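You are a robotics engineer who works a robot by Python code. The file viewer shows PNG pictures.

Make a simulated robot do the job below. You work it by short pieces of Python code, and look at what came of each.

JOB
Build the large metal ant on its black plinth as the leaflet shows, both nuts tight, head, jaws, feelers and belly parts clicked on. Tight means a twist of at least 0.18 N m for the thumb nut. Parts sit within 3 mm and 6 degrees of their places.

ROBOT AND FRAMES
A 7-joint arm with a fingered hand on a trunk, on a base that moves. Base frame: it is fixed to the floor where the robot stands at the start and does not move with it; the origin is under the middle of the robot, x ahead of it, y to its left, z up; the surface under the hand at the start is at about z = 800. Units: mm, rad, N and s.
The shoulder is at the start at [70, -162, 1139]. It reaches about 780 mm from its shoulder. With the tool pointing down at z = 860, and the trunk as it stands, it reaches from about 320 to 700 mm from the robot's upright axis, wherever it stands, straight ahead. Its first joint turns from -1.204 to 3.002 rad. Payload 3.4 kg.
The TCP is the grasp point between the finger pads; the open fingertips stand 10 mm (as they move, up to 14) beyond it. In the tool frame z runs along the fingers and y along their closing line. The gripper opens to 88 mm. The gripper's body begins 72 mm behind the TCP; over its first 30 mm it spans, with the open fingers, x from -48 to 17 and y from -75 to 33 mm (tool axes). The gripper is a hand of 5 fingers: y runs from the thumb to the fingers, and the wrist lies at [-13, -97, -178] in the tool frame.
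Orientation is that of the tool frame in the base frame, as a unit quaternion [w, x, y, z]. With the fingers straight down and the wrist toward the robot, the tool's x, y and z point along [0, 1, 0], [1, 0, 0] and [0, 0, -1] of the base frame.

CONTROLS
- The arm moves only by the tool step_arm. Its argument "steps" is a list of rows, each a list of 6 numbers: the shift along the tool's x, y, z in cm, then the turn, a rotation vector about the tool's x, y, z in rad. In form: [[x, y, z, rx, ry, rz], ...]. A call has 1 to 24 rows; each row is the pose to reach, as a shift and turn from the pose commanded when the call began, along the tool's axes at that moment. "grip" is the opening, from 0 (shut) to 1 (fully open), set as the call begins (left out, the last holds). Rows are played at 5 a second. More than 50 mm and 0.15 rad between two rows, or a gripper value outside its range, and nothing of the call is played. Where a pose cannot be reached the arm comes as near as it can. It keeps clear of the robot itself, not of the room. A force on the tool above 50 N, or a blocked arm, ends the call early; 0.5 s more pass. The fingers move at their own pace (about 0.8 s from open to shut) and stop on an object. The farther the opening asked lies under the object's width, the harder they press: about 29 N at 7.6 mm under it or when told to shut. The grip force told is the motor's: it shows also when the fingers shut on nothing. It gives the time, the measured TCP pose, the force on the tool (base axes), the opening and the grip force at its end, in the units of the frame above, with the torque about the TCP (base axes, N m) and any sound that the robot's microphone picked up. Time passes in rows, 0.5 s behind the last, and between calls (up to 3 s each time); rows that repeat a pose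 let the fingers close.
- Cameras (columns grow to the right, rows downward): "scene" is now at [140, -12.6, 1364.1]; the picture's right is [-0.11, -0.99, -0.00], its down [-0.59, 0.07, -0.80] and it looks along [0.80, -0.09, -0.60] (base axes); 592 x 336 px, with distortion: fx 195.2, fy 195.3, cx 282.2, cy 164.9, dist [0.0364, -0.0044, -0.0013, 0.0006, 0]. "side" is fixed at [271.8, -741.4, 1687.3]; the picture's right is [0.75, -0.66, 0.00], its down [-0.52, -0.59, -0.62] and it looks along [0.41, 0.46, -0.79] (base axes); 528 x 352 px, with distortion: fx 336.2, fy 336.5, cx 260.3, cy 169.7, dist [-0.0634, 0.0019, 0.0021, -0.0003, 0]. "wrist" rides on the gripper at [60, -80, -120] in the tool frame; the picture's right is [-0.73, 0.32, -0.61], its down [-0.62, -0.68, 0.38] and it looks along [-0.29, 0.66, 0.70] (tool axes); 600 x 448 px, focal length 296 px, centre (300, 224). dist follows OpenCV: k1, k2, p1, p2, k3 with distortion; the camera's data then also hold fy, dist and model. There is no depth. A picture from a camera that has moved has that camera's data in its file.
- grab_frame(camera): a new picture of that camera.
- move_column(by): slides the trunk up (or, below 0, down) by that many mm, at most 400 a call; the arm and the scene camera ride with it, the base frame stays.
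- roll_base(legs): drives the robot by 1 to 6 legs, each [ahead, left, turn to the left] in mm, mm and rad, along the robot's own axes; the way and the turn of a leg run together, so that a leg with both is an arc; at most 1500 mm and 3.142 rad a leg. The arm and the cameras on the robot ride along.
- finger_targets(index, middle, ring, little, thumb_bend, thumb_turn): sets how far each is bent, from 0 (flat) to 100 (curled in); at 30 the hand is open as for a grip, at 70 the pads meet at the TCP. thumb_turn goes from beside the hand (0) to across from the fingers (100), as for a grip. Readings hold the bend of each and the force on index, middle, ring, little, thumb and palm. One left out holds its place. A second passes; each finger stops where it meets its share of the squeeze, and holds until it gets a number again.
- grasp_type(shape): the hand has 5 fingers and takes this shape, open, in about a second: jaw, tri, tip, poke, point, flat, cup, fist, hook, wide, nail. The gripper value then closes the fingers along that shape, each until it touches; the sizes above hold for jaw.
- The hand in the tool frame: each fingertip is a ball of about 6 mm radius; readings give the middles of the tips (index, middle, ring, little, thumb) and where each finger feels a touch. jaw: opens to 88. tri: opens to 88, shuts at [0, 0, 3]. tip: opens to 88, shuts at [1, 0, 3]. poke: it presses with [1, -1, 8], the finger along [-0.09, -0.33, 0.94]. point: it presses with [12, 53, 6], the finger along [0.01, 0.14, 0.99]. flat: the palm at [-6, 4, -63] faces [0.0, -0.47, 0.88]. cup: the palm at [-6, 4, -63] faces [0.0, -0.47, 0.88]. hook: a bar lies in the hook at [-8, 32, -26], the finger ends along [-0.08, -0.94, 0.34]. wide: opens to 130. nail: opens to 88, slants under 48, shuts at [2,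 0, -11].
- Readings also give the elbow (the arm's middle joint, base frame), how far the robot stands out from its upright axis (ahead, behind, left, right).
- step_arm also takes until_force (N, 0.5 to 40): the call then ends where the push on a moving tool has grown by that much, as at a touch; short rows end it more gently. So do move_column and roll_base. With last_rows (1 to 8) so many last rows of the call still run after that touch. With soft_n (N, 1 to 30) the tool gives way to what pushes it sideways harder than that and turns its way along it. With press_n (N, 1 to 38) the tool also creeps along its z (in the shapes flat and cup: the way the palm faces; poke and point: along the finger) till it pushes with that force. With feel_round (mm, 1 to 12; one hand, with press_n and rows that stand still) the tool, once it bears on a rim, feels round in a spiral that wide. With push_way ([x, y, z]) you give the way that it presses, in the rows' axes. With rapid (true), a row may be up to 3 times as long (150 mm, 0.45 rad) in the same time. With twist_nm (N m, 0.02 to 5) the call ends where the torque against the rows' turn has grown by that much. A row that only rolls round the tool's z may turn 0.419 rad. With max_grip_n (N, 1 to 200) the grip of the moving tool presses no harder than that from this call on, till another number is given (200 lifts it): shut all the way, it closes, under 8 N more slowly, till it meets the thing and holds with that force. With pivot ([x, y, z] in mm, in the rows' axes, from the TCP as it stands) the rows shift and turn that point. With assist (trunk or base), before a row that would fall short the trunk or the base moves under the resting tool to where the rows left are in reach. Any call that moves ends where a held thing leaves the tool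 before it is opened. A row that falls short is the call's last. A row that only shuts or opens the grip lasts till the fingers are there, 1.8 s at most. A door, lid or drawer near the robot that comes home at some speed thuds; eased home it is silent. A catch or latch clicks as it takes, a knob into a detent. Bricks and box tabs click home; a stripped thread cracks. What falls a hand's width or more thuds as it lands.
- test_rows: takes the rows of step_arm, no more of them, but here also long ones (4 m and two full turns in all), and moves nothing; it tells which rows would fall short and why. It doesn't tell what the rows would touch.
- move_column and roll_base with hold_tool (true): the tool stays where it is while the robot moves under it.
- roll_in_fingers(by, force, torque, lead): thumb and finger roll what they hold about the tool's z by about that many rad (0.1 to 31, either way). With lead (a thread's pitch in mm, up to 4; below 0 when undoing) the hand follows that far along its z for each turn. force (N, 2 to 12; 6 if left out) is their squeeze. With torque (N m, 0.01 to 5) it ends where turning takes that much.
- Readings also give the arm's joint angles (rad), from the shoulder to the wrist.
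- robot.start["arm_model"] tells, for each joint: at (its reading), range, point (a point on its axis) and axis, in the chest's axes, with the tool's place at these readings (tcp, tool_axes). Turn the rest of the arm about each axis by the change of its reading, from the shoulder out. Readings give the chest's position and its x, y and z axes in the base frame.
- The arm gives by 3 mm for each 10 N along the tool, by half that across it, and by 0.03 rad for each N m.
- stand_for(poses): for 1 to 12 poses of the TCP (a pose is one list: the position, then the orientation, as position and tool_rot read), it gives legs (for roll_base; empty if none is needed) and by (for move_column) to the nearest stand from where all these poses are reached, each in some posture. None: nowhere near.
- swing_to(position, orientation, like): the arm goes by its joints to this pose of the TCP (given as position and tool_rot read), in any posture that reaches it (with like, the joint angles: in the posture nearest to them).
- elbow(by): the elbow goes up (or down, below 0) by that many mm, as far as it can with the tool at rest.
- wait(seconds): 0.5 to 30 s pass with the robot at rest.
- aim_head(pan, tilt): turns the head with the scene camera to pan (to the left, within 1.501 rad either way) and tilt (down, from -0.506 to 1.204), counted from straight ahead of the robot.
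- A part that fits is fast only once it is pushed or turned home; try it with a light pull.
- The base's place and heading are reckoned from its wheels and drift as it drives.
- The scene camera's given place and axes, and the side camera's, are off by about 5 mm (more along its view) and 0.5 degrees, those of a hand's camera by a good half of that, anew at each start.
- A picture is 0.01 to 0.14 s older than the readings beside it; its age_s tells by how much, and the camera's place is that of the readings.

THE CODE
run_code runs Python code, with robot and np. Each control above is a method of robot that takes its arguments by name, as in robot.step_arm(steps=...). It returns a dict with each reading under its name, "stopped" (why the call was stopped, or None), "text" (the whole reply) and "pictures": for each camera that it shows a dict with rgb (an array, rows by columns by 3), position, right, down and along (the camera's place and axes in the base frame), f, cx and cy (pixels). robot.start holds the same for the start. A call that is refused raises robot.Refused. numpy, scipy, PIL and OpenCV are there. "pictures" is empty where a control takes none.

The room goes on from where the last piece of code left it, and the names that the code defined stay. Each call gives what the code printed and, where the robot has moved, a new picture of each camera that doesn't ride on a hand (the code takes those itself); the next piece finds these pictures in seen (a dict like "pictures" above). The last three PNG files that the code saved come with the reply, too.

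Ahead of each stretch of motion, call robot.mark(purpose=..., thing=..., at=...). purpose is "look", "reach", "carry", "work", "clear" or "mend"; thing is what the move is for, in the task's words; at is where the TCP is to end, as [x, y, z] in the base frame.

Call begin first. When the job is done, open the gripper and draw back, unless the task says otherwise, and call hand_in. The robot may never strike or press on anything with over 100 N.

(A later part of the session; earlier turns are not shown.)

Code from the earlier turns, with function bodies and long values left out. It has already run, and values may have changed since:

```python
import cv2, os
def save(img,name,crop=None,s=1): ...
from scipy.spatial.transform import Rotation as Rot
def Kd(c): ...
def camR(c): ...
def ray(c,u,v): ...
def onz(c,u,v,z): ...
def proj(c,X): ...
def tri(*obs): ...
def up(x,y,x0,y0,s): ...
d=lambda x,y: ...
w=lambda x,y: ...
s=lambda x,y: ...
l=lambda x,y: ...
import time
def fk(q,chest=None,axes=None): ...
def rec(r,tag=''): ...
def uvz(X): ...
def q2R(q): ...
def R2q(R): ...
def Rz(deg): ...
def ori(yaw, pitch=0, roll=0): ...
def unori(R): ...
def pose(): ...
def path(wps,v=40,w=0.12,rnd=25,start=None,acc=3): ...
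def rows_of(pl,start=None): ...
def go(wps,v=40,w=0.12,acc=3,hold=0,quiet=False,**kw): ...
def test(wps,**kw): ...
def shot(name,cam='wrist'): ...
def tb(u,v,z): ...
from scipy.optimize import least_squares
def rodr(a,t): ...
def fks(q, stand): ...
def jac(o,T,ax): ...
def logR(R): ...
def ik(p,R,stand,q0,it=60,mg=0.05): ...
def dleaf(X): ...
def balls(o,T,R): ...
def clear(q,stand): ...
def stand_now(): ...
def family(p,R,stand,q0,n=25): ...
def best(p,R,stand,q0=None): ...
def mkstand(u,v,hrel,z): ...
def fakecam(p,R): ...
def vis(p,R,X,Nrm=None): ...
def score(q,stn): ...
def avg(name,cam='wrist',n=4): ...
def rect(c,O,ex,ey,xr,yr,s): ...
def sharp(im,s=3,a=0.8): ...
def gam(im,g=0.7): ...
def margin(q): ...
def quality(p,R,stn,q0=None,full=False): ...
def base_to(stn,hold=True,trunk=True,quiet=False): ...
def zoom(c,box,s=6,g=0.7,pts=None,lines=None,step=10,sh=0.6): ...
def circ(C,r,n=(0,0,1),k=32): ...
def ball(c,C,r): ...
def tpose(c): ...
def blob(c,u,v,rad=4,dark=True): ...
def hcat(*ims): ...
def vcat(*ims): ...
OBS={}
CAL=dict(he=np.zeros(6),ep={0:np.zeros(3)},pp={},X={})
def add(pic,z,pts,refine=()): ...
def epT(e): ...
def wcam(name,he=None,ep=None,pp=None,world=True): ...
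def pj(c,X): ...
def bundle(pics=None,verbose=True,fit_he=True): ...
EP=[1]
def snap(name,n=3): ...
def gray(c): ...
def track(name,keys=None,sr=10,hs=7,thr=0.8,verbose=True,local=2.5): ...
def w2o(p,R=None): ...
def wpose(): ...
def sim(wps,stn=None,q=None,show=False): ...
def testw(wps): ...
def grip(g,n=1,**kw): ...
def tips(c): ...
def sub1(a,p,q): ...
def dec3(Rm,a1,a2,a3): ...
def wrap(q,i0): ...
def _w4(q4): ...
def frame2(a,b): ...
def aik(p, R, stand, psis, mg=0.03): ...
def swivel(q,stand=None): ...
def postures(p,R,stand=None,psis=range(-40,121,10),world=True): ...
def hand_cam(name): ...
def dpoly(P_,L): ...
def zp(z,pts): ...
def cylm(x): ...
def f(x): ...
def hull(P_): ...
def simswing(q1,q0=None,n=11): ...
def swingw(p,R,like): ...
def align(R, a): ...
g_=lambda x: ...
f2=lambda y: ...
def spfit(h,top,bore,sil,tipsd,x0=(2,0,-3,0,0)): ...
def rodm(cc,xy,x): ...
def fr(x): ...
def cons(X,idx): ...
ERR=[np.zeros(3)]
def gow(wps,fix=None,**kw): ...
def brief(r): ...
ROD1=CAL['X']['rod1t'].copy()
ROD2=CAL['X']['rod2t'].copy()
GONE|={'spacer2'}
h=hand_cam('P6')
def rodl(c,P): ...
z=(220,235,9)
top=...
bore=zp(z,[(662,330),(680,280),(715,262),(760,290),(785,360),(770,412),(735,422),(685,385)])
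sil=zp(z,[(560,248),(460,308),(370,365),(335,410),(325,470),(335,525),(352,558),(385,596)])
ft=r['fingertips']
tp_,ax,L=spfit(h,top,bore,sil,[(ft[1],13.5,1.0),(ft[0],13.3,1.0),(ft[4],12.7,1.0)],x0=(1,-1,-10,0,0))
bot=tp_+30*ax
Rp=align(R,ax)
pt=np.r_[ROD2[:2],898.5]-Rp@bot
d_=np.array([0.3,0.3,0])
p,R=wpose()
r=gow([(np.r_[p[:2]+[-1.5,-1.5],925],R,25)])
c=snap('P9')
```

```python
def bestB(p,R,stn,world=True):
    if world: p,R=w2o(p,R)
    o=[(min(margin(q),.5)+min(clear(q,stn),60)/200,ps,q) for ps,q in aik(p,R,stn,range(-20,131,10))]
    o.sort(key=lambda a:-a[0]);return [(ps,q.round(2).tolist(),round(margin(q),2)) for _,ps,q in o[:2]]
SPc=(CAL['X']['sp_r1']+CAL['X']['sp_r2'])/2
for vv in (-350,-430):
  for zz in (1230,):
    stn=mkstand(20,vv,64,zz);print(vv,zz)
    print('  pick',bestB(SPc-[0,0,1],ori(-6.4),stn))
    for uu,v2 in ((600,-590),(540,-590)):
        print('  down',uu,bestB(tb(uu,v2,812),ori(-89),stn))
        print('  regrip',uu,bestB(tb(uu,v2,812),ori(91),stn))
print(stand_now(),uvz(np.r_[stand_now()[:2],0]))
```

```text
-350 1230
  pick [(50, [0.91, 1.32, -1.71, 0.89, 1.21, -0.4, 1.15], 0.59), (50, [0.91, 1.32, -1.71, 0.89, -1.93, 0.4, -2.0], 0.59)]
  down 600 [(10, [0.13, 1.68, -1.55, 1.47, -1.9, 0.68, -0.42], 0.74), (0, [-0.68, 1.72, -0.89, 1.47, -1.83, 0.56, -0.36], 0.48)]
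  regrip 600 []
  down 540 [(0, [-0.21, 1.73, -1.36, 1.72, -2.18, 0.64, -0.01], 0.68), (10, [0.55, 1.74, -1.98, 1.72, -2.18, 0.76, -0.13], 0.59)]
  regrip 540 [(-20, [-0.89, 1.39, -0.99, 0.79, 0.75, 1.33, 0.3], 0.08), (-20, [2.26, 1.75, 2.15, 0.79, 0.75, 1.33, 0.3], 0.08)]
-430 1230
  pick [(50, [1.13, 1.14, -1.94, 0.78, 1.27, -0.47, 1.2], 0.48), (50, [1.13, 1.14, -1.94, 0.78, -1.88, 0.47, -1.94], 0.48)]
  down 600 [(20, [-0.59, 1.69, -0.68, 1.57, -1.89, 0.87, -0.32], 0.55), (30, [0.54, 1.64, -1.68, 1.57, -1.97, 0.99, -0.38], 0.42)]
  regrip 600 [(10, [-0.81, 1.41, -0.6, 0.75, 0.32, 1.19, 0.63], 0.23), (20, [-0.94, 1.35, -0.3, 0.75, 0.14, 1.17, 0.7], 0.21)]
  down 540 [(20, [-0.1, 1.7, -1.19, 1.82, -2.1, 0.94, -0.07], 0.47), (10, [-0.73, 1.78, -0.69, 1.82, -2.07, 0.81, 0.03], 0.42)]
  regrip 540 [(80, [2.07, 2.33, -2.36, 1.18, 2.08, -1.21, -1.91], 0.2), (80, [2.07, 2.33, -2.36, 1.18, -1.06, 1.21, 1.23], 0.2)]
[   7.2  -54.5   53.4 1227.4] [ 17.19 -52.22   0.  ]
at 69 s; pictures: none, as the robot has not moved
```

```python
lib=r'''
def simfrom(q,stn,wps,label='',show=False):
    o,T,R,_=fks(q,stn);Re,te=epT(CAL['ep'][EP[0]])
    pl=path([(Re.T@(np.array(w[0],float)-te),Re.T@w[1]) for w in wps],start=(T,R),v=25,w=0.08);out=[]
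    for p,R in pl:
        q,ok=ik(p,R,stn,q,mg=0.0);out.append((ok,clear(q,stn),margin(q),abs(q[5])))
        if show: print(ok,q)
    o=np.array(out,float);print(label,'ok',bool(o[:,0].all()),'clear %.0f'%o[:,1].min(),'margin %.2f'%o[:,2].min(),'min|q6| %.2f'%o[:,3].min(),'end',q,'psi',round(swivel(q)))
    return q
def pick_q(p,R,stn,branch,psi=None,fam=None):
    p,R=w2o(p,R)
    o=[(min(margin(q),.6)+min(clear(q,stn),60)/200-(0 if psi is None else abs(ps-psi)/50)-abs(ps-50)/2000,q) for ps,q in aik(p,R,stn,range(-20,121,5)) if q[5]*branch>0 and (fam is None or (q[2]<-0.9)==(fam=='B'))]
    return max(o,key=lambda a:a[0])[1] if o else None
'''
open('lib14.py','w').write(lib); exec(lib)
for vv in (-380,-430):
    stn=mkstand(19,vv,64,1228)
    for yd,uu,v2 in ((-115,560,-600),(-130,540,-610),(-115,500,-610)):
        print(vv,yd,uu,v2)
        q=pick_q(SPc,ori(-6.4),stn,1);Dn=tb(uu,v2,812)
        q=simfrom(q,stn,[(SPc+[0,0,75],ori(-6.4)),(Dn+[0,0,90],ori(yd)),(Dn,ori(yd))],'  set down')
        q=pick_q(Dn,ori(yd+180),stn,-1);print('  regrip',q)
        if q is not None: q=simfrom(q,stn,[(Dn+[0,0,100],ori(yd+180)),(tb(690,vv+150,925),ori(8.5))],'  carry')
```

```text
-380 -115 560 -600
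  set down ok True clear 269 margin 0.01 min|q6| 0.45 end [ 1.29  1.75 -2.41  1.49 -1.73  1.06 -0.32] psi 31
  regrip [ 2.    2.37 -2.33  1.04  2.26 -1.05 -1.78]
  carry ok True clear 155 margin 0.00 min|q6| 0.05 end [-0.99  2.43 -0.46  1.59  2.86  0.24  0.28] psi -3
-380 -130 540 -610
  set down ok True clear 268 margin 0.00 min|q6| 0.45 end [ 1.24  1.75 -2.41  1.44 -1.51  1.05 -0.25] psi 28
  regrip [-0.94  0.47  1.16  1.25  1.71 -1.15 -1.39]
  carry ok True clear 155 margin 0.02 min|q6| 0.94 end [-0.07  1.23  0.03  1.59  0.72 -1.1   0.93] psi 101
-380 -115 500 -610
  set down ok True clear 267 margin 0.01 min|q6| 0.45 end [ 1.37  1.91 -2.48  1.74 -1.94  1.12 -0.15] psi 34
  regrip [-1.    0.45  1.13  1.29  1.78 -1.26 -1.62]
  carry ok True clear 155 margin 0.00 min|q6| 0.96 end [-0.07  1.19  0.06  1.59  0.71 -1.13  0.9 ] psi 104
-430 -115 560 -600
  set down ok True clear 269 margin 0.00 min|q6| 0.49 end [ 0.88  1.66 -1.99  1.55 -1.68  1.09 -0.21] psi 32
  regrip [-0.93  0.62  1.    1.26  1.79 -1.15 -1.48]
  carry ok True clear 196 margin 0.01 min|q6| 0.66 end [-0.81  1.77  0.18  1.59  0.89 -0.66  1.47] psi 56
-430 -130 540 -610
  set down ok True clear 268 margin 0.00 min|q6| 0.49 end [ 0.61  1.66 -1.78  1.51 -1.46  1.05 -0.14] psi 27
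  regrip [-0.87  0.42  1.14  1.44  1.56 -1.12 -1.2 ]
  carry ok True clear 196 margin 0.12 min|q6| 1.06 end [-0.03  1.05  0.19  1.59  0.62 -1.23  0.76] psi 117
-430 -115 500 -610
  set down ok True clear 267 margin 0.00 min|q6| 0.49 end [ 0.9   1.73 -2.09  1.8  -1.83  1.05  0.01] psi 28
  regrip [-0.94  0.4   1.12  1.48  1.66 -1.23 -1.44]
  carry ok True clear 196 margin 0.05 min|q6| 1.04 end [-0.04  1.09  0.16  1.59  0.64 -1.2   0.8 ] psi 113
at 69 s; pictures: none, as the robot has not moved
```

```python
for vv in (-280,-340):
    stn=mkstand(19,vv,64,1228)
    for yd,uu,v2 in ((-150,415,-300),(-171,430,-300),(-171,430,-230),(-160,430,-380)):
        print(vv,yd,uu,v2)
        q=pick_q(SPc,ori(-6.4),stn,1);Dn=tb(uu,v2,812);print('  pick',q,'down',pick_q(Dn,ori(yd),stn,1))
        q=simfrom(q,stn,[(SPc+[0,0,85],ori(-6.4)),(tb(600,-330,930),ori(yd/2)),(Dn+[0,0,90],ori(yd)),(Dn,ori(yd))],'  set down')
        for br in (1,-1):
            q=pick_q(Dn,ori(yd+180),stn,br);print('  regrip',br,q)
            if q is not None: q=simfrom(q,stn,[(Dn+[0,0,110],ori(yd+180)),(tb(690,vv+150,925),ori(8.5))],'  carry')
```

```text
-280 -150 415 -300
  pick [ 0.38  1.41 -1.17  0.89 -1.78  0.33 -2.25] down [ 0.89  1.5  -1.82  1.91 -1.45  1.17  0.68]
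  set down ok True clear 106 margin 0.00 min|q6| 0.33 end [-0.13  1.48 -0.74  1.91 -1.5   1.26  0.69] psi 56
  regrip 1 [ 0.64  1.63 -2.21  2.27  2.44  1.05 -0.71]
  carry ok False clear 75 margin 0.00 min|q6| 0.24 end [-1.    2.43 -0.46  1.58  2.86  0.24  0.28] psi -3
  regrip -1 [ 0.64  1.63 -2.21  2.27 -0.7  -1.05  2.44]
  carry ok False clear 75 margin 0.00 min|q6| 0.68 end [ 0.46  1.49 -0.83  1.58  0.85 -0.87  1.21] psi 76
-280 -171 430 -300
  pick [ 0.38  1.41 -1.17  0.89 -1.78  0.33 -2.25] down [-0.58  1.52 -0.33  1.79 -1.24  1.11  0.73]
  set down ok True clear 125 margin 0.00 min|q6| 0.33 end [-0.15  1.55 -0.79  1.79 -1.21  1.08  0.71] psi 48
  regrip 1 None
  regrip -1 [-0.95  0.2   0.56  2.31  0.18 -0.95  0.67]
  carry ok False clear 72 margin 0.00 min|q6| 0.95 end [-0.01  1.38 -0.21  1.58  0.8  -0.97  1.08] psi 88
-280 -171 430 -230
  pick [ 0.38  1.41 -1.17  0.89 -1.78  0.33 -2.25] down [ 1.35  1.37 -2.25  1.73 -1.1   1.05  0.8 ]
  set down ok False clear 77 margin 0.00 min|q6| 0.33 end [-1.15  1.97  0.04  1.79 -0.87  0.75  0.69] psi 29
  regrip 1 None
  regrip -1 [-0.91  1.06 -0.04  2.33 -0.12 -1.22  1.77]
  carry ok False clear 54 margin 0.00 min|q6| 0.74 end [-1.05  1.68  0.53  1.58  0.89 -0.74  1.35] psi 65
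-280 -160 430 -380
  pick [ 0.38  1.41 -1.17  0.89 -1.78  0.33 -2.25] down [-0.33  1.69 -0.89  1.84 -1.19  0.87  0.43]
  set down ok True clear 145 margin 0.00 min|q6| 0.33 end [ 0.17  1.66 -1.33  1.84 -1.25  0.94  0.46] psi 30
  regrip 1 [ 0.31  1.65 -2.12  2.16  2.28  1.13 -0.35]
  carry ok True clear 85 margin 0.00 min|q6| 0.24 end [-0.99  2.43 -0.46  1.58  2.86  0.24  0.28] psi -3
  regrip -1 [-0.84 -0.09  1.03  2.16  0.86 -0.96 -0.34]
  carry ok True clear 85 margin 0.00 min|q6| 0.97 end [ 0.06  0.87  0.33  1.58  0.49 -1.34  0.56] psi 133
-340 -150 415 -300
  pick [ 0.88  1.34 -1.68  0.9  -1.91  0.39 -2.03] down [ 1.41  1.31 -2.33  1.84 -1.3   1.12  0.73]
  set down ok False clear 106 margin 0.00 min|q6| 0.41 end [-1.15  2.25 -0.14  1.89 -0.94  0.57  0.6 ] psi 13
  regrip 1 [ 0.8   1.54 -2.18  2.31  2.69  1.09 -0.88]
  carry ok False clear 116 margin 0.00 min|q6| 0.24 end [-0.99  2.43 -0.46  1.58  2.86  0.24  0.28] psi -3
  regrip -1 [ 0.8   1.54 -2.18  2.31 -0.45 -1.09  2.26]
  carry ok False clear 116 margin 0.00 min|q6| 0.74 end [ 0.33  1.48 -0.68  1.58  0.84 -0.88  1.19] psi 78
-340 -171 430 -300
  pick [ 0.88  1.34 -1.68  0.9  -1.91  0.39 -2.03] down [ 1.32  1.4  -2.22  1.75 -1.12  1.06  0.79]
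  set down ok True clear 125 margin 0.00 min|q6| 0.41 end [-0.19  1.29 -0.4   1.75 -1.43  1.41  0.91] psi 76
  regrip 1 None
  regrip -1 [-0.95  1.22 -0.14  2.33 -0.17 -1.23  1.99]
  carry ok False clear 112 margin 0.00 min|q6| 0.74 end [-1.01  1.68  0.48  1.58  0.89 -0.74  1.36] psi 64
-340 -171 430 -230
  pick [ 0.88  1.34 -1.68  0.9  -1.91  0.39 -2.03] down [ 1.31  1.22 -2.14  1.63 -1.05  1.09  0.86]
  set down ok False clear 77 margin 0.00 min|q6| 0.41 end [-1.15  2.31 -0.1   1.79 -0.33  0.6   0.37] psi 13
  regrip 1 None
  regrip -1 [ 1.21  1.26 -2.37  2.29  0.04 -1.38  2.46]
  carry ok False clear 91 margin 0.00 min|q6| 0.77 end [ 1.93  1.49 -2.42  1.58  0.88 -0.77  1.32] psi 67
-340 -160 430 -380
  pick [ 0.88  1.34 -1.68  0.9  -1.91  0.39 -2.03] down [ 0.86  1.57 -1.83  1.84 -1.31  1.1   0.63]
  set down ok True clear 145 margin 0.00 min|q6| 0.41 end [-0.34  1.56 -0.63  1.84 -1.32  1.11  0.63] psi 46
  regrip 1 [-0.13  1.63 -1.49  2.26  2.5   1.13 -0.54]
  carry ok False clear 124 margin 0.00 min|q6| 0.24 end [-0.99  2.43 -0.46  1.58  2.86  0.24  0.28] psi -3
  regrip -1 [-0.13  1.63 -1.49  2.26 -0.64 -1.13  2.61]
  carry ok False clear 124 margin 0.00 min|q6| 0.24 end [-0.91  2.29 -0.35  1.58  0.31 -0.24  2.66] psi 10
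at 69 s; pictures: none, as the robot has not moved
```

```python
def bm(p,R,stn,br,fam='B'):
    p,R=w2o(p,R);o=[(min(margin(q),.6),ps,q) for ps,q in aik(p,R,stn,range(-10,111,10)) if q[5]*br>0 and (fam is None or q[2]<-0.6)]
    o.sort(key=lambda a:-a[0]);return (np.mean([a[0] for a in o[:3]]+[0]*(3-len(o[:3]))),o[0][1],o[0][2]) if o else (0,0,None)
res=[]
for vv in (-340,-420):
    stn=mkstand(19,vv,64,1228)
    for uu in (440,480,520,560,600):
        for v2 in (-450,-520,-580,-640):
            for yd in (-110,-130,-150,-171):
                dirn=np.radians(yd+90+10.7);pts=np.array([[uu+s*np.cos(dirn)+t*np.sin(dirn),v2+s*np.sin(dirn)-t*np.cos(dirn)] for s,t in ((125,28),(125,-28),(-135,15),(-135,-15),(0,65),(0,-65),(60,30),(60,-30),(-60,30),(-60,-30))])
                if ((pts[:,0]>515)&(pts[:,1]>-525)).any() or pts[:,0].min()<320: continue
                a=bm(tb(uu,v2,812),ori(yd),stn,1);b=bm(tb(uu,v2,812),ori(yd+180),stn,-1);res.append((min(a[0],b[0]),vv,uu,v2,yd,a,b))
res.sort(key=lambda a:-a[0])
for a in res[:10]: print(a)
```

```text
(np.float64(0.17082095130119157), -420, 560, -640, -110, (np.float64(0.4743063375665975), 10, array([-0.3 ,  1.7 , -1.12,  1.54, -1.59,  0.77, -0.28])), (np.float64(0.17082095130119157), 80, array([ 2.06,  2.37, -2.3 ,  0.99,  2.18, -1.15, -1.83])))
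(np.float64(0.16669058047112037), -340, 560, -640, -130, (np.float64(0.21433222286184017), 0, array([ 0.3 ,  1.62, -1.87,  1.18, -1.02,  0.78, -0.64])), (np.float64(0.16669058047112037), 70, array([ 2.02,  2.36, -2.37,  0.71,  2.45, -1.1 , -1.86])))
(np.float64(0.1513473743459679), -420, 600, -640, -110, (np.float64(0.31667600156186676), 20, array([ 0.29,  1.63, -1.56,  1.33, -1.55,  0.91, -0.48])), (np.float64(0.1513473743459679), -10, array([-0.83,  1.36, -0.89,  0.67, -2.35, -1.22, -2.47])))
(np.float64(0.13509438508172433), -420, 600, -640, -150, (np.float64(0.1733381671058738), 10, array([ 0.93,  1.45, -2.34,  0.85, -0.78,  1.17, -0.53])), (np.float64(0.13509438508172433), 70, array([ 1.92,  2.39, -2.36,  1.23,  2.24, -0.55, -1.18])))
(np.float64(0.13302547569233103), -340, 600, -640, -150, (np.float64(0.13302547569233103), -10, array([ 0.2 ,  1.33, -1.94,  0.44, -0.43,  1.25, -0.88])), (np.float64(0.1691572170427209), 70, array([ 2.02,  2.35, -2.38,  0.78,  2.47, -0.84, -1.54])))
(np.float64(0.11588046432590089), -420, 560, -640, -130, (np.float64(0.3486660067793639), 10, array([-0.58,  1.68, -0.84,  1.36, -1.19,  0.87, -0.37])), (np.float64(0.11588046432590089), 70, array([ 1.91,  2.43, -2.35,  1.2 ,  2.32, -0.79, -1.57])))
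(np.float64(0.10444394572585007), -420, 520, -640, -110, (np.float64(0.5391073391909514), 10, array([ 0.03,  1.72, -1.45,  1.71, -1.78,  0.78, -0.08])), (np.float64(0.10444394572585007), 60, array([ 1.82,  2.38, -2.43,  1.21,  2.47, -0.94, -1.93])))
(np.float64(0.07828710682778121), -340, 520, -640, -110, (np.float64(0.4019233900581283), -10, array([-0.23,  1.7 , -1.49,  1.56, -1.63,  0.47, -0.23])), (np.float64(0.07828710682778121), 70, array([ 2.02,  2.37, -2.36,  0.7 ,  2.36, -1.31, -2.13])))
(np.float64(0.06915765632390143), -420, 440, -450, -150, (np.float64(0.06915765632390143), 50, array([ 0.55,  1.52, -1.46,  1.83, -1.42,  1.21,  0.58])), (np.float64(0.16459171808397569), 0, array([ 0.27,  1.66, -1.85,  2.21, -0.74, -0.97,  2.52])))
(np.float64(0.06888689098461438), -340, 560, -640, -150, (np.float64(0.13072612623277355), 0, array([-0.47,  1.52, -1.1 ,  0.92, -0.71,  1.02, -0.67])), (np.float64(0.06888689098461438), 60, array([ 1.84,  2.43, -2.42,  1.02,  2.62, -0.7 , -1.6 ])))
at 69 s; pictures: none, as the robot has not moved
```

```python
res=[];t0=time.time()
for vv,hh,zz in ((-480,64,1180),(-520,64,1150),(-400,45,1180),(-330,35,1180),(-400,35,1150),(-460,50,1180)):
    stn=mkstand(19,vv,hh,zz);pk=bm(SPc,ori(-6.4),stn,1,None)
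    rr=[]
    for uu in (520,580,640):
        for v2 in (-590,-640):
            for yd in (-90,-105,-120,-135):
                dirn=np.radians(yd+90+10.7);pts=np.array([[uu+s*np.cos(dirn)+t*np.sin(dirn),v2+s*np.sin(dirn)-t*np.cos(dirn)] for s,t in ((125,28),(125,-28),(-135,15),(-135,-15),(0,65),(0,-65),(60,30),(60,-30),(-60,30),(-60,-30))])
                if ((pts[:,0]>515)&(pts[:,1]>-525)).any() or pts[:,0].min()<320: continue
                a=bm(tb(uu,v2,812),ori(yd),stn,1,None);b=bm(tb(uu,v2,812),ori(yd+180),stn,-1,None);rr.append((round(min(a[0],b[0]),2),uu,v2,yd,a[1:],b[1:]))
    rr.sort(key=lambda a:-a[0]);print(vv,hh,zz,'pick',pk)
    for a in rr[:2]: print('    ',a)
```

```text
-480 64 1180 pick (np.float64(0.5427678711975801), 60, array([ 1.29,  1.12, -1.91,  0.84, -1.93,  0.65, -1.96]))
     (np.float64(0.33), 580, -640, -105, (10, array([-0.58,  1.9 , -0.8 ,  1.67, -1.51,  0.8 , -0.28])), (0, array([ 0.61,  1.78, -2.19,  1.25, -2.44, -0.97, -2.6 ])))
     (np.float64(0.33), 580, -640, -120, (10, array([-0.66,  1.89, -0.72,  1.55, -1.21,  0.87, -0.34])), (0, array([ 0.59,  1.83, -2.18,  1.38, -2.23, -0.83, -2.6 ])))
-520 64 1150 pick (np.float64(0.49223286607614586), 60, array([ 1.42,  1.04, -2.02,  0.79, -1.85,  0.72, -1.99]))
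     (np.float64(0.39), 580, -640, -120, (10, array([-0.67,  2.02, -0.68,  1.63, -1.13,  0.9 , -0.31])), (10, array([ 0.5 ,  1.95, -1.93,  1.57, -2.33, -0.67, -2.52])))
     (np.float64(0.36), 580, -590, -90, (20, array([-0.62,  2.02, -0.57,  1.86, -1.68,  0.94, -0.2 ])), (60, array([ 1.55,  2.03, -2.17,  1.44,  2.49, -0.92, -1.76])))
-400 45 1180 pick (np.float64(0.47720863357174287), 60, array([ 1.37,  0.82, -2.02,  0.78, -1.86,  0.62, -2.08]))
     (np.float64(0.27), 520, -640, -120, (30, array([-0.73,  1.86, -0.35,  1.75, -1.63,  1.1 , -0.14])), (10, array([ 0.16,  1.81, -1.57,  1.51, -2.46, -0.71, -2.6 ])))
     (np.float64(0.26), 520, -640, -105, (20, array([-0.79,  1.97, -0.42,  1.86, -1.8 ,  0.94, -0.12])), (0, array([ 2.69,  1.33,  2.03,  1.39, -2.46, -0.92, -2.73])))
-330 35 1180 pick (np.float64(0.42139823381452907), 60, array([ 1.38,  0.71, -2.03,  0.72, -1.76,  0.57, -2.25]))
     (np.float64(0.17), 520, -590, -90, (40, array([-0.92,  1.84, -0.03,  1.9 , -2.12,  1.19, -0.34])), (70, array([-0.84,  1.33,  0.36,  1.24,  2.29, -1.18, -1.93])))
     (np.float64(0.17), 520, -640, -120, (40, array([-0.95,  1.8 ,  0.01,  1.63, -1.74,  1.22, -0.31])), (0, array([-0.81,  1.84, -0.74,  1.28, -2.38, -0.93, -2.59])))
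-400 35 1150 pick (np.float64(0.3093979265067566), 60, array([ 1.44,  0.55, -2.07,  0.61, -1.69,  0.66, -2.25]))
     (np.float64(0.26), 520, -640, -90, (30, array([-0.83,  2.06, -0.19,  1.99, -2.  ,  1.08, -0.24])), (60, array([ 1.56,  1.71, -2.17,  1.38,  2.46, -1.06, -1.92])))
     (np.float64(0.22), 520, -640, -105, (30, array([-0.9 ,  2.08, -0.11,  1.88, -1.75,  1.1 , -0.19])), (60, array([ 1.49,  1.79, -2.12,  1.49,  2.47, -0.88, -1.72])))
-460 50 1180 pick (np.float64(0.36472895949775613), 60, array([ 1.35,  0.78, -2.  ,  0.66, -1.82,  0.65, -2.08]))
     (np.float64(0.28), 520, -640, -105, (30, array([-0.71,  1.88, -0.37,  1.91, -1.81,  1.1 , -0.05])), (10, array([ 0.06,  1.82, -1.47,  1.56, -2.55, -0.72, -2.67])))
     (np.float64(0.25), 520, -640, -120, (30, array([-0.78,  1.88, -0.3 ,  1.8 , -1.57,  1.1 , -0.03])), (20, array([ 0.6 ,  1.87, -1.87,  1.67, -2.55, -0.51, -2.54])))
at 69 s; pictures: none, as the robot has not moved
```

```python
lib=r'''
def wstand(u,v,hrel,z):
    s=mkstand(u,v,hrel,z);p=w2o([s[0],s[1],0]);return np.array([p[0],p[1],s[2]-np.degrees(CAL['ep'][EP[0]][2]),z])
def stand_w():
    s=stand_now();Re,te=epT(CAL['ep'][EP[0]]);return np.r_[uvz(Re@np.r_[s[:2],0]+te)[:2],s[2]+10.7+np.degrees(CAL['ep'][EP[0]][2]),s[3]]
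def roll(u,v,hrel=None,hold=False):
    s=stand_now();stn=wstand(u,v,64 if hrel is None else hrel,s[3])
    if hrel is None: stn[2]=s[2]
    r=base_to(stn,hold=hold,trunk=False);e=CAL['ep'][EP[0]].copy();EP[0]=max(CAL['ep'])+1;CAL['ep'][EP[0]]=e;ERR[0]=np.zeros(3)
    p,R=wpose();print('   world',p,uvz(p),unori(R),'stand',stand_w());return r
def column(z,hold=False):
    r=rec(robot.move_column(by=float(z-stand_now()[3]),hold_tool=hold));brief(r);ERR[0]=np.zeros(3);p,R=wpose();print('   world',p,unori(R),'chest',stand_now()[3]);return r
def swingw(p,R,like):
    p,R=w2o(p,R);r=rec(robot.swing_to(position=[float(a) for a in p],orientation=R2q(R),like=[float(a) for a in like]));brief(r);ERR[0]=np.clip(pose()[0]-p,-2,2);p,R=wpose();print('   world',p,unori(R),'psi',round(swivel(np.array(r['joint angles']))));return r
def shape(s):
    r=rec(robot.grasp_type(shape=s));print(r['shape'],r['gripper_width'],r['fingertips']);return r
'''
open('lib15.py','w').write(lib); exec(lib)
robot.mark(purpose="reach",thing="spine plate",at=[710,-449,828])
print(stand_w())
r=roll(20,-490)
c=snap('T7');track('T7',sr=16);c=wcam('T7');ks=[k for k in CAL['X'] if k not in GONE]
save(zoom(c,(0,0,600,448),2.4,pts=pj(c,[CAL['X'][k] for k in ks]),step=20),'a.png')
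```

```text
[  16.37  -55.36   64.75 1227.4 ]
t 71.9 F [0.6, 0.2, 0.2] T [0.01, -0.01, -0.03] w 29.3 ff 0.1 [0.0, 0.1, 0.0, 0.0, 0.0, 0.0] q [1.581, 1.553, -2.032, 1.478, 1.295, -0.51, 0.543]
stand uv [  17.55 -480.7  1227.  ] hrel 64.38614540375814 elbow [369.0, -673.0, 1215.0]
   world [ 624.04 -447.1   923.6 ] [ 696.2  -323.46  923.6 ] [32.33  0.26  2.12] stand [  21.56 -483.81   65.03 1227.  ]
track T7 18 of 21 ep [ 0.81 -1.45] 0.61 rms 0.8 ['rack_h1', 'rack_h2', 'rack_h3', 'sp_jn', 'sp_head', 'st1a', 'st1b', 'rackFL', 'bA1', 'rA1', 'rA2', 'rA4', 'sp_n1', 'sp_n2', 'st2a', 'st2b', 'st2c', 'sp_r2']
at 72 s; pictures: scene, side, a.png
```

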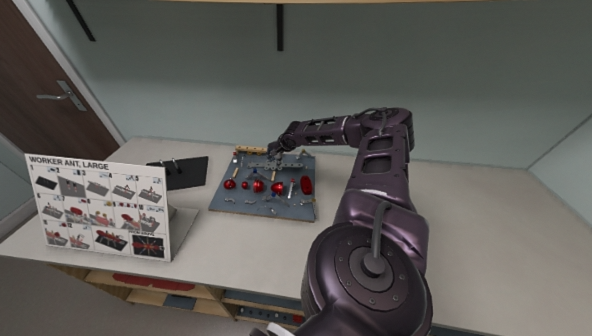

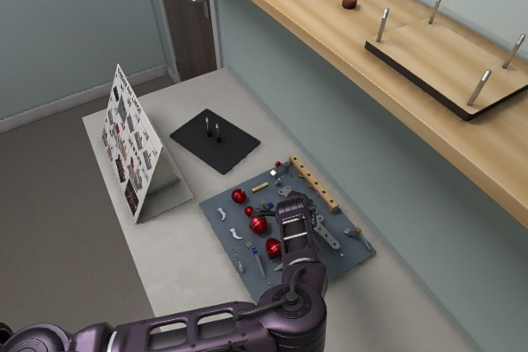

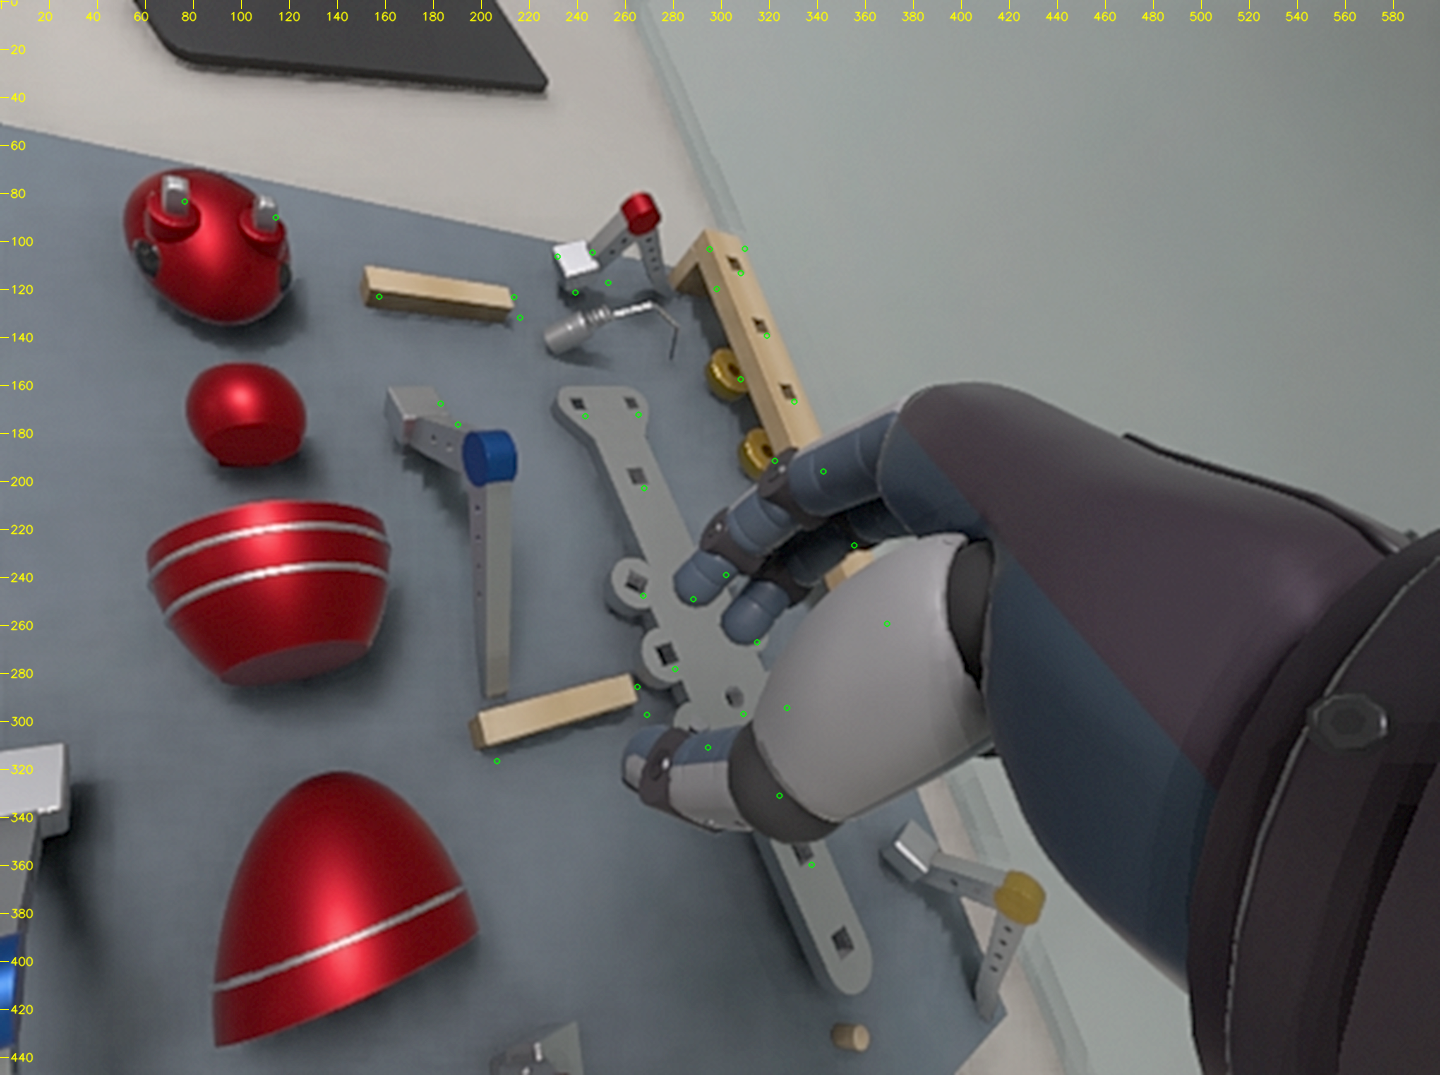

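```python
OBS['T7']={k:v for k,v in OBS['T7'].items() if k in ('rack_h1','rack_h2','rack_h3','sp_jn','sp_head','st1a','st1b','sp_n1','sp_n2','st2a','st2b','st2c','sp_r2')}
add('T7',(0,0,2.4),dict(sp_jf=(631,402),sp_b3=(843,941),nut1=(733,370),pinN=(175,182),pinF=(265,200)))
bundle()
c=wcam('T7');ks=[k for k in CAL['X'] if k not in GONE];pts=pj(c,[CAL['X'][k] for k in ks])
save(hcat(zoom(c,(215,60,345,320),4.5,pts=pts),zoom(c,(300,320,445,448),5,pts=pts)),'a.png')
for k in CAL['X']:
    if k.startswith(('sp_','nut','st2')): print(k,CAL['X'][k],uvz(CAL['X'][k]))
```

```text
he [-0.5  -1.63 -0.93] [-0.04  0.22 -0.05] sd [0.44 0.46 0.59] [0.1  0.1  0.08]
epoch 1 [0.05 4.29] 0.36
epoch 2 [0.21 4.3 ] 0.65
epoch 3 [ 0.47 -1.7 ] 0.66
T2 24 rms 0.25 pp [-0.02  0.06  0.3 ] [ 0.   -0.11 -0.05] []
T1 47 rms 0.39 pp [-0.11 -0.11  0.04] [-0.07  0.06  0.02] [('pinF', 1.3), ('rackNL', 1.1)]
W0 39 rms 0.4 pp [ 0.13  0.04 -0.11] [0.06 0.09 0.02] [('rackNL', 1.1)]
T3 22 rms 0.17 pp [ 0.    0.   -0.07] [ 0.02 -0.    0.  ] []
T4 23 rms 0.17 pp [-0.32  0.34  0.15] [ 0.08 -0.03 -0.17] []
T5 10 rms 0.33 pp [ 0.22 -0.13  0.52] [-0.02 -0.02  0.1 ] []
T6 20 rms 0.13 pp [ 0.13 -0.22 -0.35] [-0.01  0.07  0.04] []
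P5 3 rms 0.36 pp [ 0.12 -0.37  0.15] [-0.   -0.04 -0.03] []
P1 3 rms 0.32 pp [-0.48  0.01 -0.35] [-0.01  0.06  0.01] []
P4 2 rms 0.41 pp [ 0.3   0.39 -0.29] [ 0.05 -0.07 -0.  ] []
T7 18 rms 0.21 pp [ 0.   -0.    0.05] [ 0.   -0.06  0.  ] []
sp_jf [ 737.68 -337.78  823.85] [ 787.57 -194.94  823.85]
sp_jn [ 709.97 -334.51  823.64] [ 759.73 -196.87  823.64]
sp_head [ 718.87 -372.6   825.97] [ 775.55 -232.65  825.97]
nut1 [ 809.09 -330.26  828.68] [ 856.34 -174.3   828.68]
nut2 [ 801.69 -377.47  828.79] [ 857.83 -222.06  828.79]
sp_r1 [ 712.55 -424.16  828.81] [ 778.92 -284.49  828.81]
sp_f1 [ 734.19 -420.46  829.74] [ 799.49 -276.83  829.74]
sp_f2 [ 732.96 -451.52  828.86] [ 804.05 -307.58  828.86]
sp_n1 [ 691.02 -415.27  828.54] [ 756.11 -279.75  828.54]
sp_n2 [ 687.75 -445.24  830.41] [ 758.46 -309.8   830.41]
st2a [ 670.7  -445.28  827.85] [ 741.71 -313.01  827.85]
st2b [ 669.14 -455.44  827.96] [ 742.06 -323.28  827.96]
st2c [ 614.08 -445.4   827.64] [ 686.1  -323.64  827.64]
sp_r2 [ 707.28 -472.29  830.72] [ 782.67 -332.76  830.72]
sp_f3 [ 727.52 -480.11  832.39] [ 804.01 -336.68  832.39]
sp_n3 [ 685.34 -476.23  829.93] [ 761.85 -340.7   829.93]
sp_b1 [ 705.1  -506.    830.03] [ 786.79 -366.29  830.03]
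sp_b2 [ 699.02 -530.94  835.8 ] [ 785.44 -391.92  835.8 ]
sp_b3 [ 693.9  -562.35  839.13] [ 786.24 -423.74  839.13]
at 72 s; pictures: a.png
```

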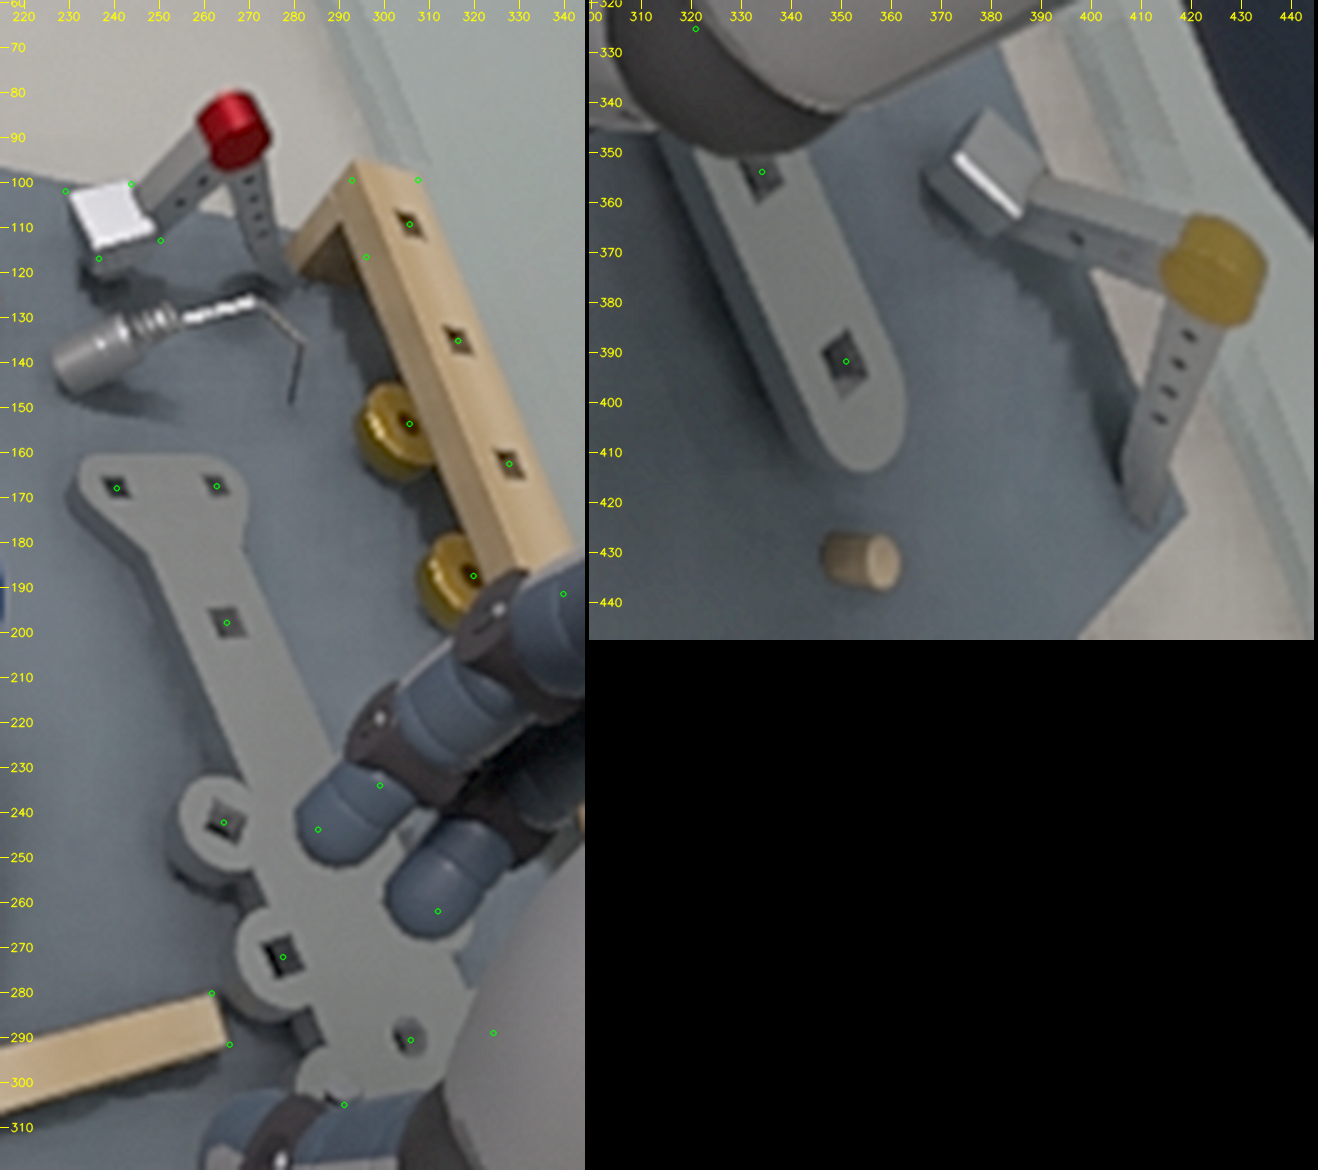

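```python
def spts(g):
    xl,yl,ym,xh,xj,yj,b1,b2,b3=g
    # spine frame: x to the head, y to the ant's left, z up, origin on the top face between the rod holes
    return dict(sp_r1=(24,0),sp_r2=(-24,0),sp_n1=(xl,yl),sp_n2=(0,ym),sp_n3=(-xl,yl),sp_f1=(xl,-yl),sp_f2=(0,-ym),sp_f3=(-xl,-yl),sp_head=(xh,0),sp_jn=(xj,yj),sp_jf=(xj,-yj),sp_b1=(b1,0),sp_b2=(b2,0),sp_b3=(b3,0))
def T6d(x): return np.array(x[:3]),Rot.from_euler('ZYX',x[3:6],degrees=True).as_matrix()
cams={p_:wcam(p_) for p_ in OBS}
def f(x):
    t,Rm=T6d(x);o=[]
    for k,v in spts(x[6:]).items():
        for p_ in OBS:
            if k in OBS[p_]: o+=list(pj(cams[p_],t+Rm@np.r_[v,0])-OBS[p_][k])
    return np.array(o)
s_=least_squares(f,[710,-448,830,84,3,0,30,21.5,22.5,76,112,14,-57,-86,-120],loss='soft_l1');print(s_.x,s_.fun.std())
SPT=T6d(s_.x);SG=s_.x[6:]
c=wcam('T6');im=rect(c,SPT[0],-SPT[1][:,0],SPT[1][:,1],(-130,140),(-40,40),5.5)
im2=rect(wcam('T7'),SPT[0],-SPT[1][:,0],SPT[1][:,1],(-130,140),(-40,40),5.5)
im3=rect(wcam('T1'),SPT[0],-SPT[1][:,0],SPT[1][:,1],(-130,140),(-40,40),5.5)
def grid(im,xr,yr,s,st=10):
    im=np.ascontiguousarray(gam(sharp(im,s)))
    for x in range(int(np.ceil(xr[0]/st)*st),int(xr[1]),st):
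        X=int((x-xr[0])*s);cv2.line(im,(X,0),(X,8),(255,255,0),1);cv2.putText(im,str(x),(X-10,20),0,0.35,(255,255,0),1,cv2.LINE_AA)
        for y in range(int(np.ceil(yr[0]/st)*st),int(yr[1]),st): cv2.circle(im,(X,int((y-yr[0])*s)),1,(255,255,0),-1)
    for y in range(int(np.ceil(yr[0]/st)*st),int(yr[1]),st): cv2.putText(im,str(y),(2,int((y-yr[0])*s)+4),0,0.35,(255,255,0),1,cv2.LINE_AA)
    return im
save(vcat(*[grid(i,(-130,140),(-40,40),5.5) for i in (im,im2,im3)]),'a.png')
```

```text
[ 709.67 -447.97  830.31   82.91    3.28   -0.06   30.09   22.14   22.16   76.05  112.94   14.03  -56.16  -84.21 -116.61] 0.1962770524295434
at 72 s; pictures: a.png
```

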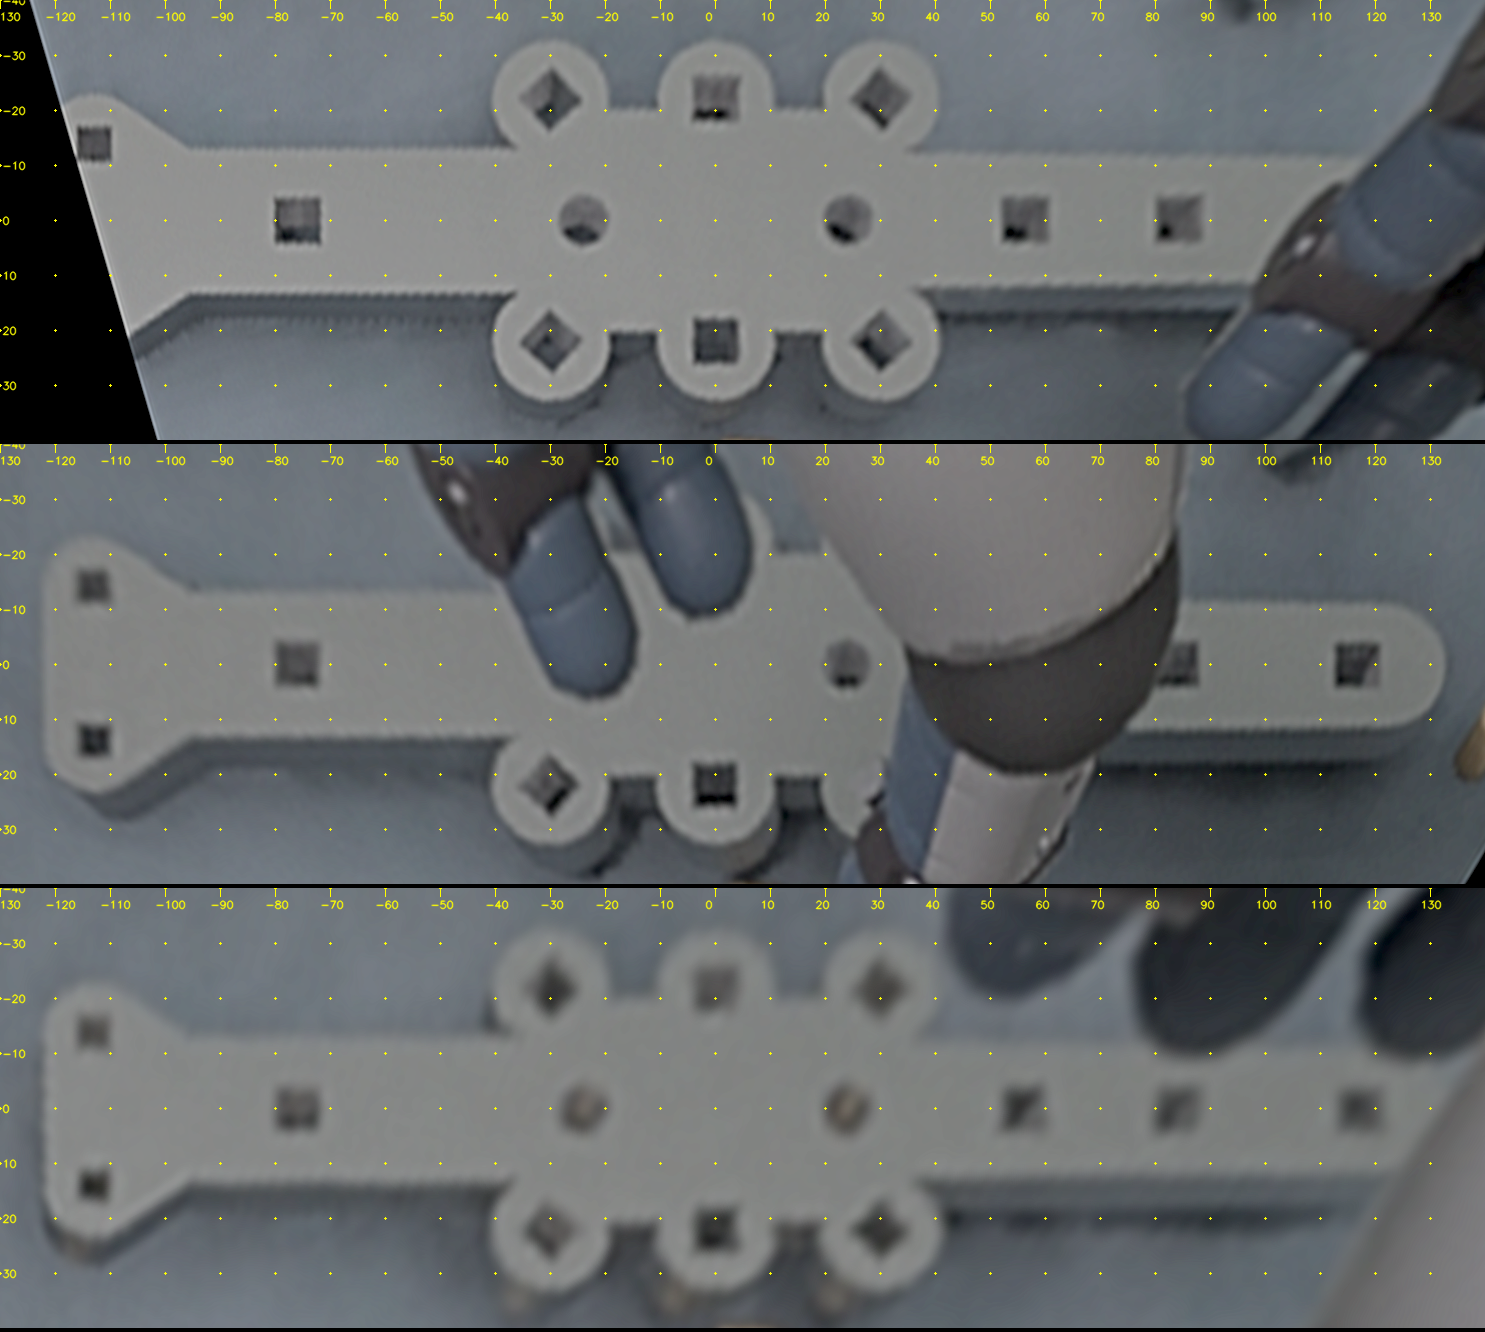

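```python
def sp_hand(T,head_left=True,off=(15,-3.7,-0.8)):
    t,Rm=T;sg=1 if head_left else -1
    R=np.c_[sg*Rm[:,0],-sg*Rm[:,1],-Rm[:,2]];return t+Rm@np.array(off),R
gp,gR=sp_hand(SPT);print(gp,unori(gR),np.linalg.det(gR))
r=shape('jaw')
ph=gp+[0,0,88]
tq=pick_q(ph,gR,stand_now(),1,psi=62);print(tq,swivel(tq));simswing(tq,n=7)
r=swingw(ph,gR,tq)
r=column(1180)
```

```text
[ 715.19 -433.61  828.66] [-7.09  0.06 -3.28] 1.0
jaw 84.6 [[4.9, 48.7, 2.3], [-9.1, 49.0, 2.9], [-23.9, 42.9, 2.1], [-36.0, 39.7, -11.5], [0.3, -49.3, 2.6]]
[ 1.41  1.1  -1.92  0.84 -1.95  0.82 -2.  ] 64.97135937229108
  0.0 [ 688. -328.  927.] [32.  0.  2.] clear 273 lowest 941
  0.2 [ 765. -306.  966.] [ 71.   2. -41.] clear 306 lowest 978
  0.3 [ 793. -256. 1012.] [100. -27. -77.] clear 282 lowest 989
  0.5 [ 774. -203. 1023.] [ 113.  -70. -105.] clear 265 lowest 969
  0.7 [ 743. -184.  986.] [-41. -65.  65.] clear 265 lowest 937
  0.8 [ 740. -219.  932.] [-29. -26.  35.] clear 269 lowest 918
  1.0 [ 780. -293.  917.] [-8.  0. -3.] clear 249 lowest 932
t 76.9 F [-0.1, -0.4, 0.1] T [-0.03, -0.02, 0.0] w 85.2 ff 0.1 [0.0, 0.0, 0.1, 0.1, 0.1, 0.1] q [1.421, 1.133, -1.906, 0.932, -2.021, 0.848, -1.941]
   world [ 715.94 -432.86  915.4 ] [-7.12  0.3  -3.15] psi 66
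t 78.1 F [0.1, 0.0, 0.6] T [-0.02, 0.02, 0.0] w 85.2 ff 0.0 [0.0, 0.1, 0.0, 0.1, 0.0, 0.0] q [1.395, 1.134, -1.866, 0.93, -2.037, 0.853, -1.944]
   world [ 714.53 -431.98  871.6 ] [-7.21 -0.1  -3.25] chest 1183.8
at 78 s; pictures: scene, side
```

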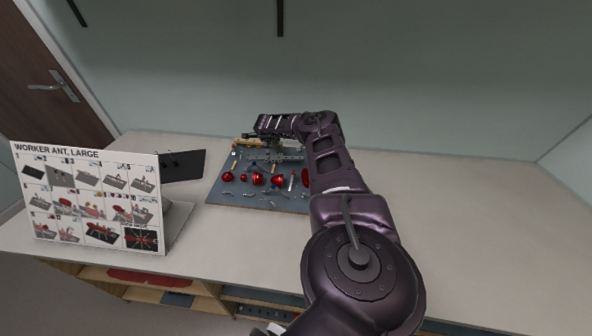

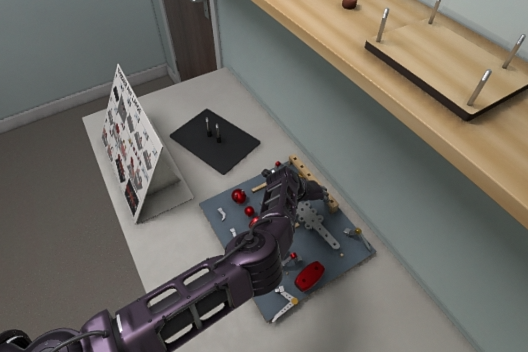

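```python
lib=r'''
def spine_lines(c,T,th=9):
    t,Rm=T;W_=lambda P:np.c_[P,np.zeros(len(P))]@Rm.T+t;L=[]
    def sq(x,y,s,a=0):
        k=np.radians(a)+np.pi/4+np.arange(5)*np.pi/2;return np.c_[x+s/2**.5*np.cos(k),y+s/2**.5*np.sin(k)]
    for x in (-30,0,30):
        for y in (-22,22): L+=[sq(x,y,8.3,45 if x else 0),circ([x,y,0],10.5)[:,:2]]
    for x in (76,-56,-84,-116.5): L.append(sq(x,0,8.3))
    for y in (-14,14): L.append(sq(113,y,6.3))
    for x in (-24,24): L.append(circ([x,0,0],4.45)[:,:2])
    L+=[np.array([[37,13],[96,13],[109,22.5],[115,23],[121,19],[122,0],[121,-19],[115,-23],[109,-22.5],[96,-13],[37,-13]]),np.array([[-37,12.3],[-122,11],[-130,8],[-133,0],[-130,-8],[-122,-11],[-37,-12.3]])]
    return [pj(c,W_(P)) for P in L]
'''
open('lib16.py','w').write(lib); exec(lib)
c=snap('T8');track('T8',sr=8);bundle(verbose=False);c=wcam('T8');print(CAL['he'],CAL['pp']['T8'],CAL['ep'][3])
save(zoom(c,(0,0,600,448),2.4,lines=spine_lines(c,SPT)+tips(c),step=20),'a.png')
```

```text
track T8 15 of 15 ep [ 0.51 -3.24] 0.47 rms 0.72 ['rack_h2', 'rack_h3', 'rack_h4', 'sp_jf', 'sp_jn', 'sp_head', 'nut1', 'sp_r1', 'sp_f1', 'sp_f2', 'sp_n1', 'sp_n2', 'rack_h5', 'sp_b2', 'sp_b3']
[-0.74 -1.42 -0.62  0.    0.   -0.  ] [-0.2  -0.64 -0.29  0.   -0.   -0.  ] [ 0.66 -2.88  0.01]
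at 78 s; pictures: a.png
```

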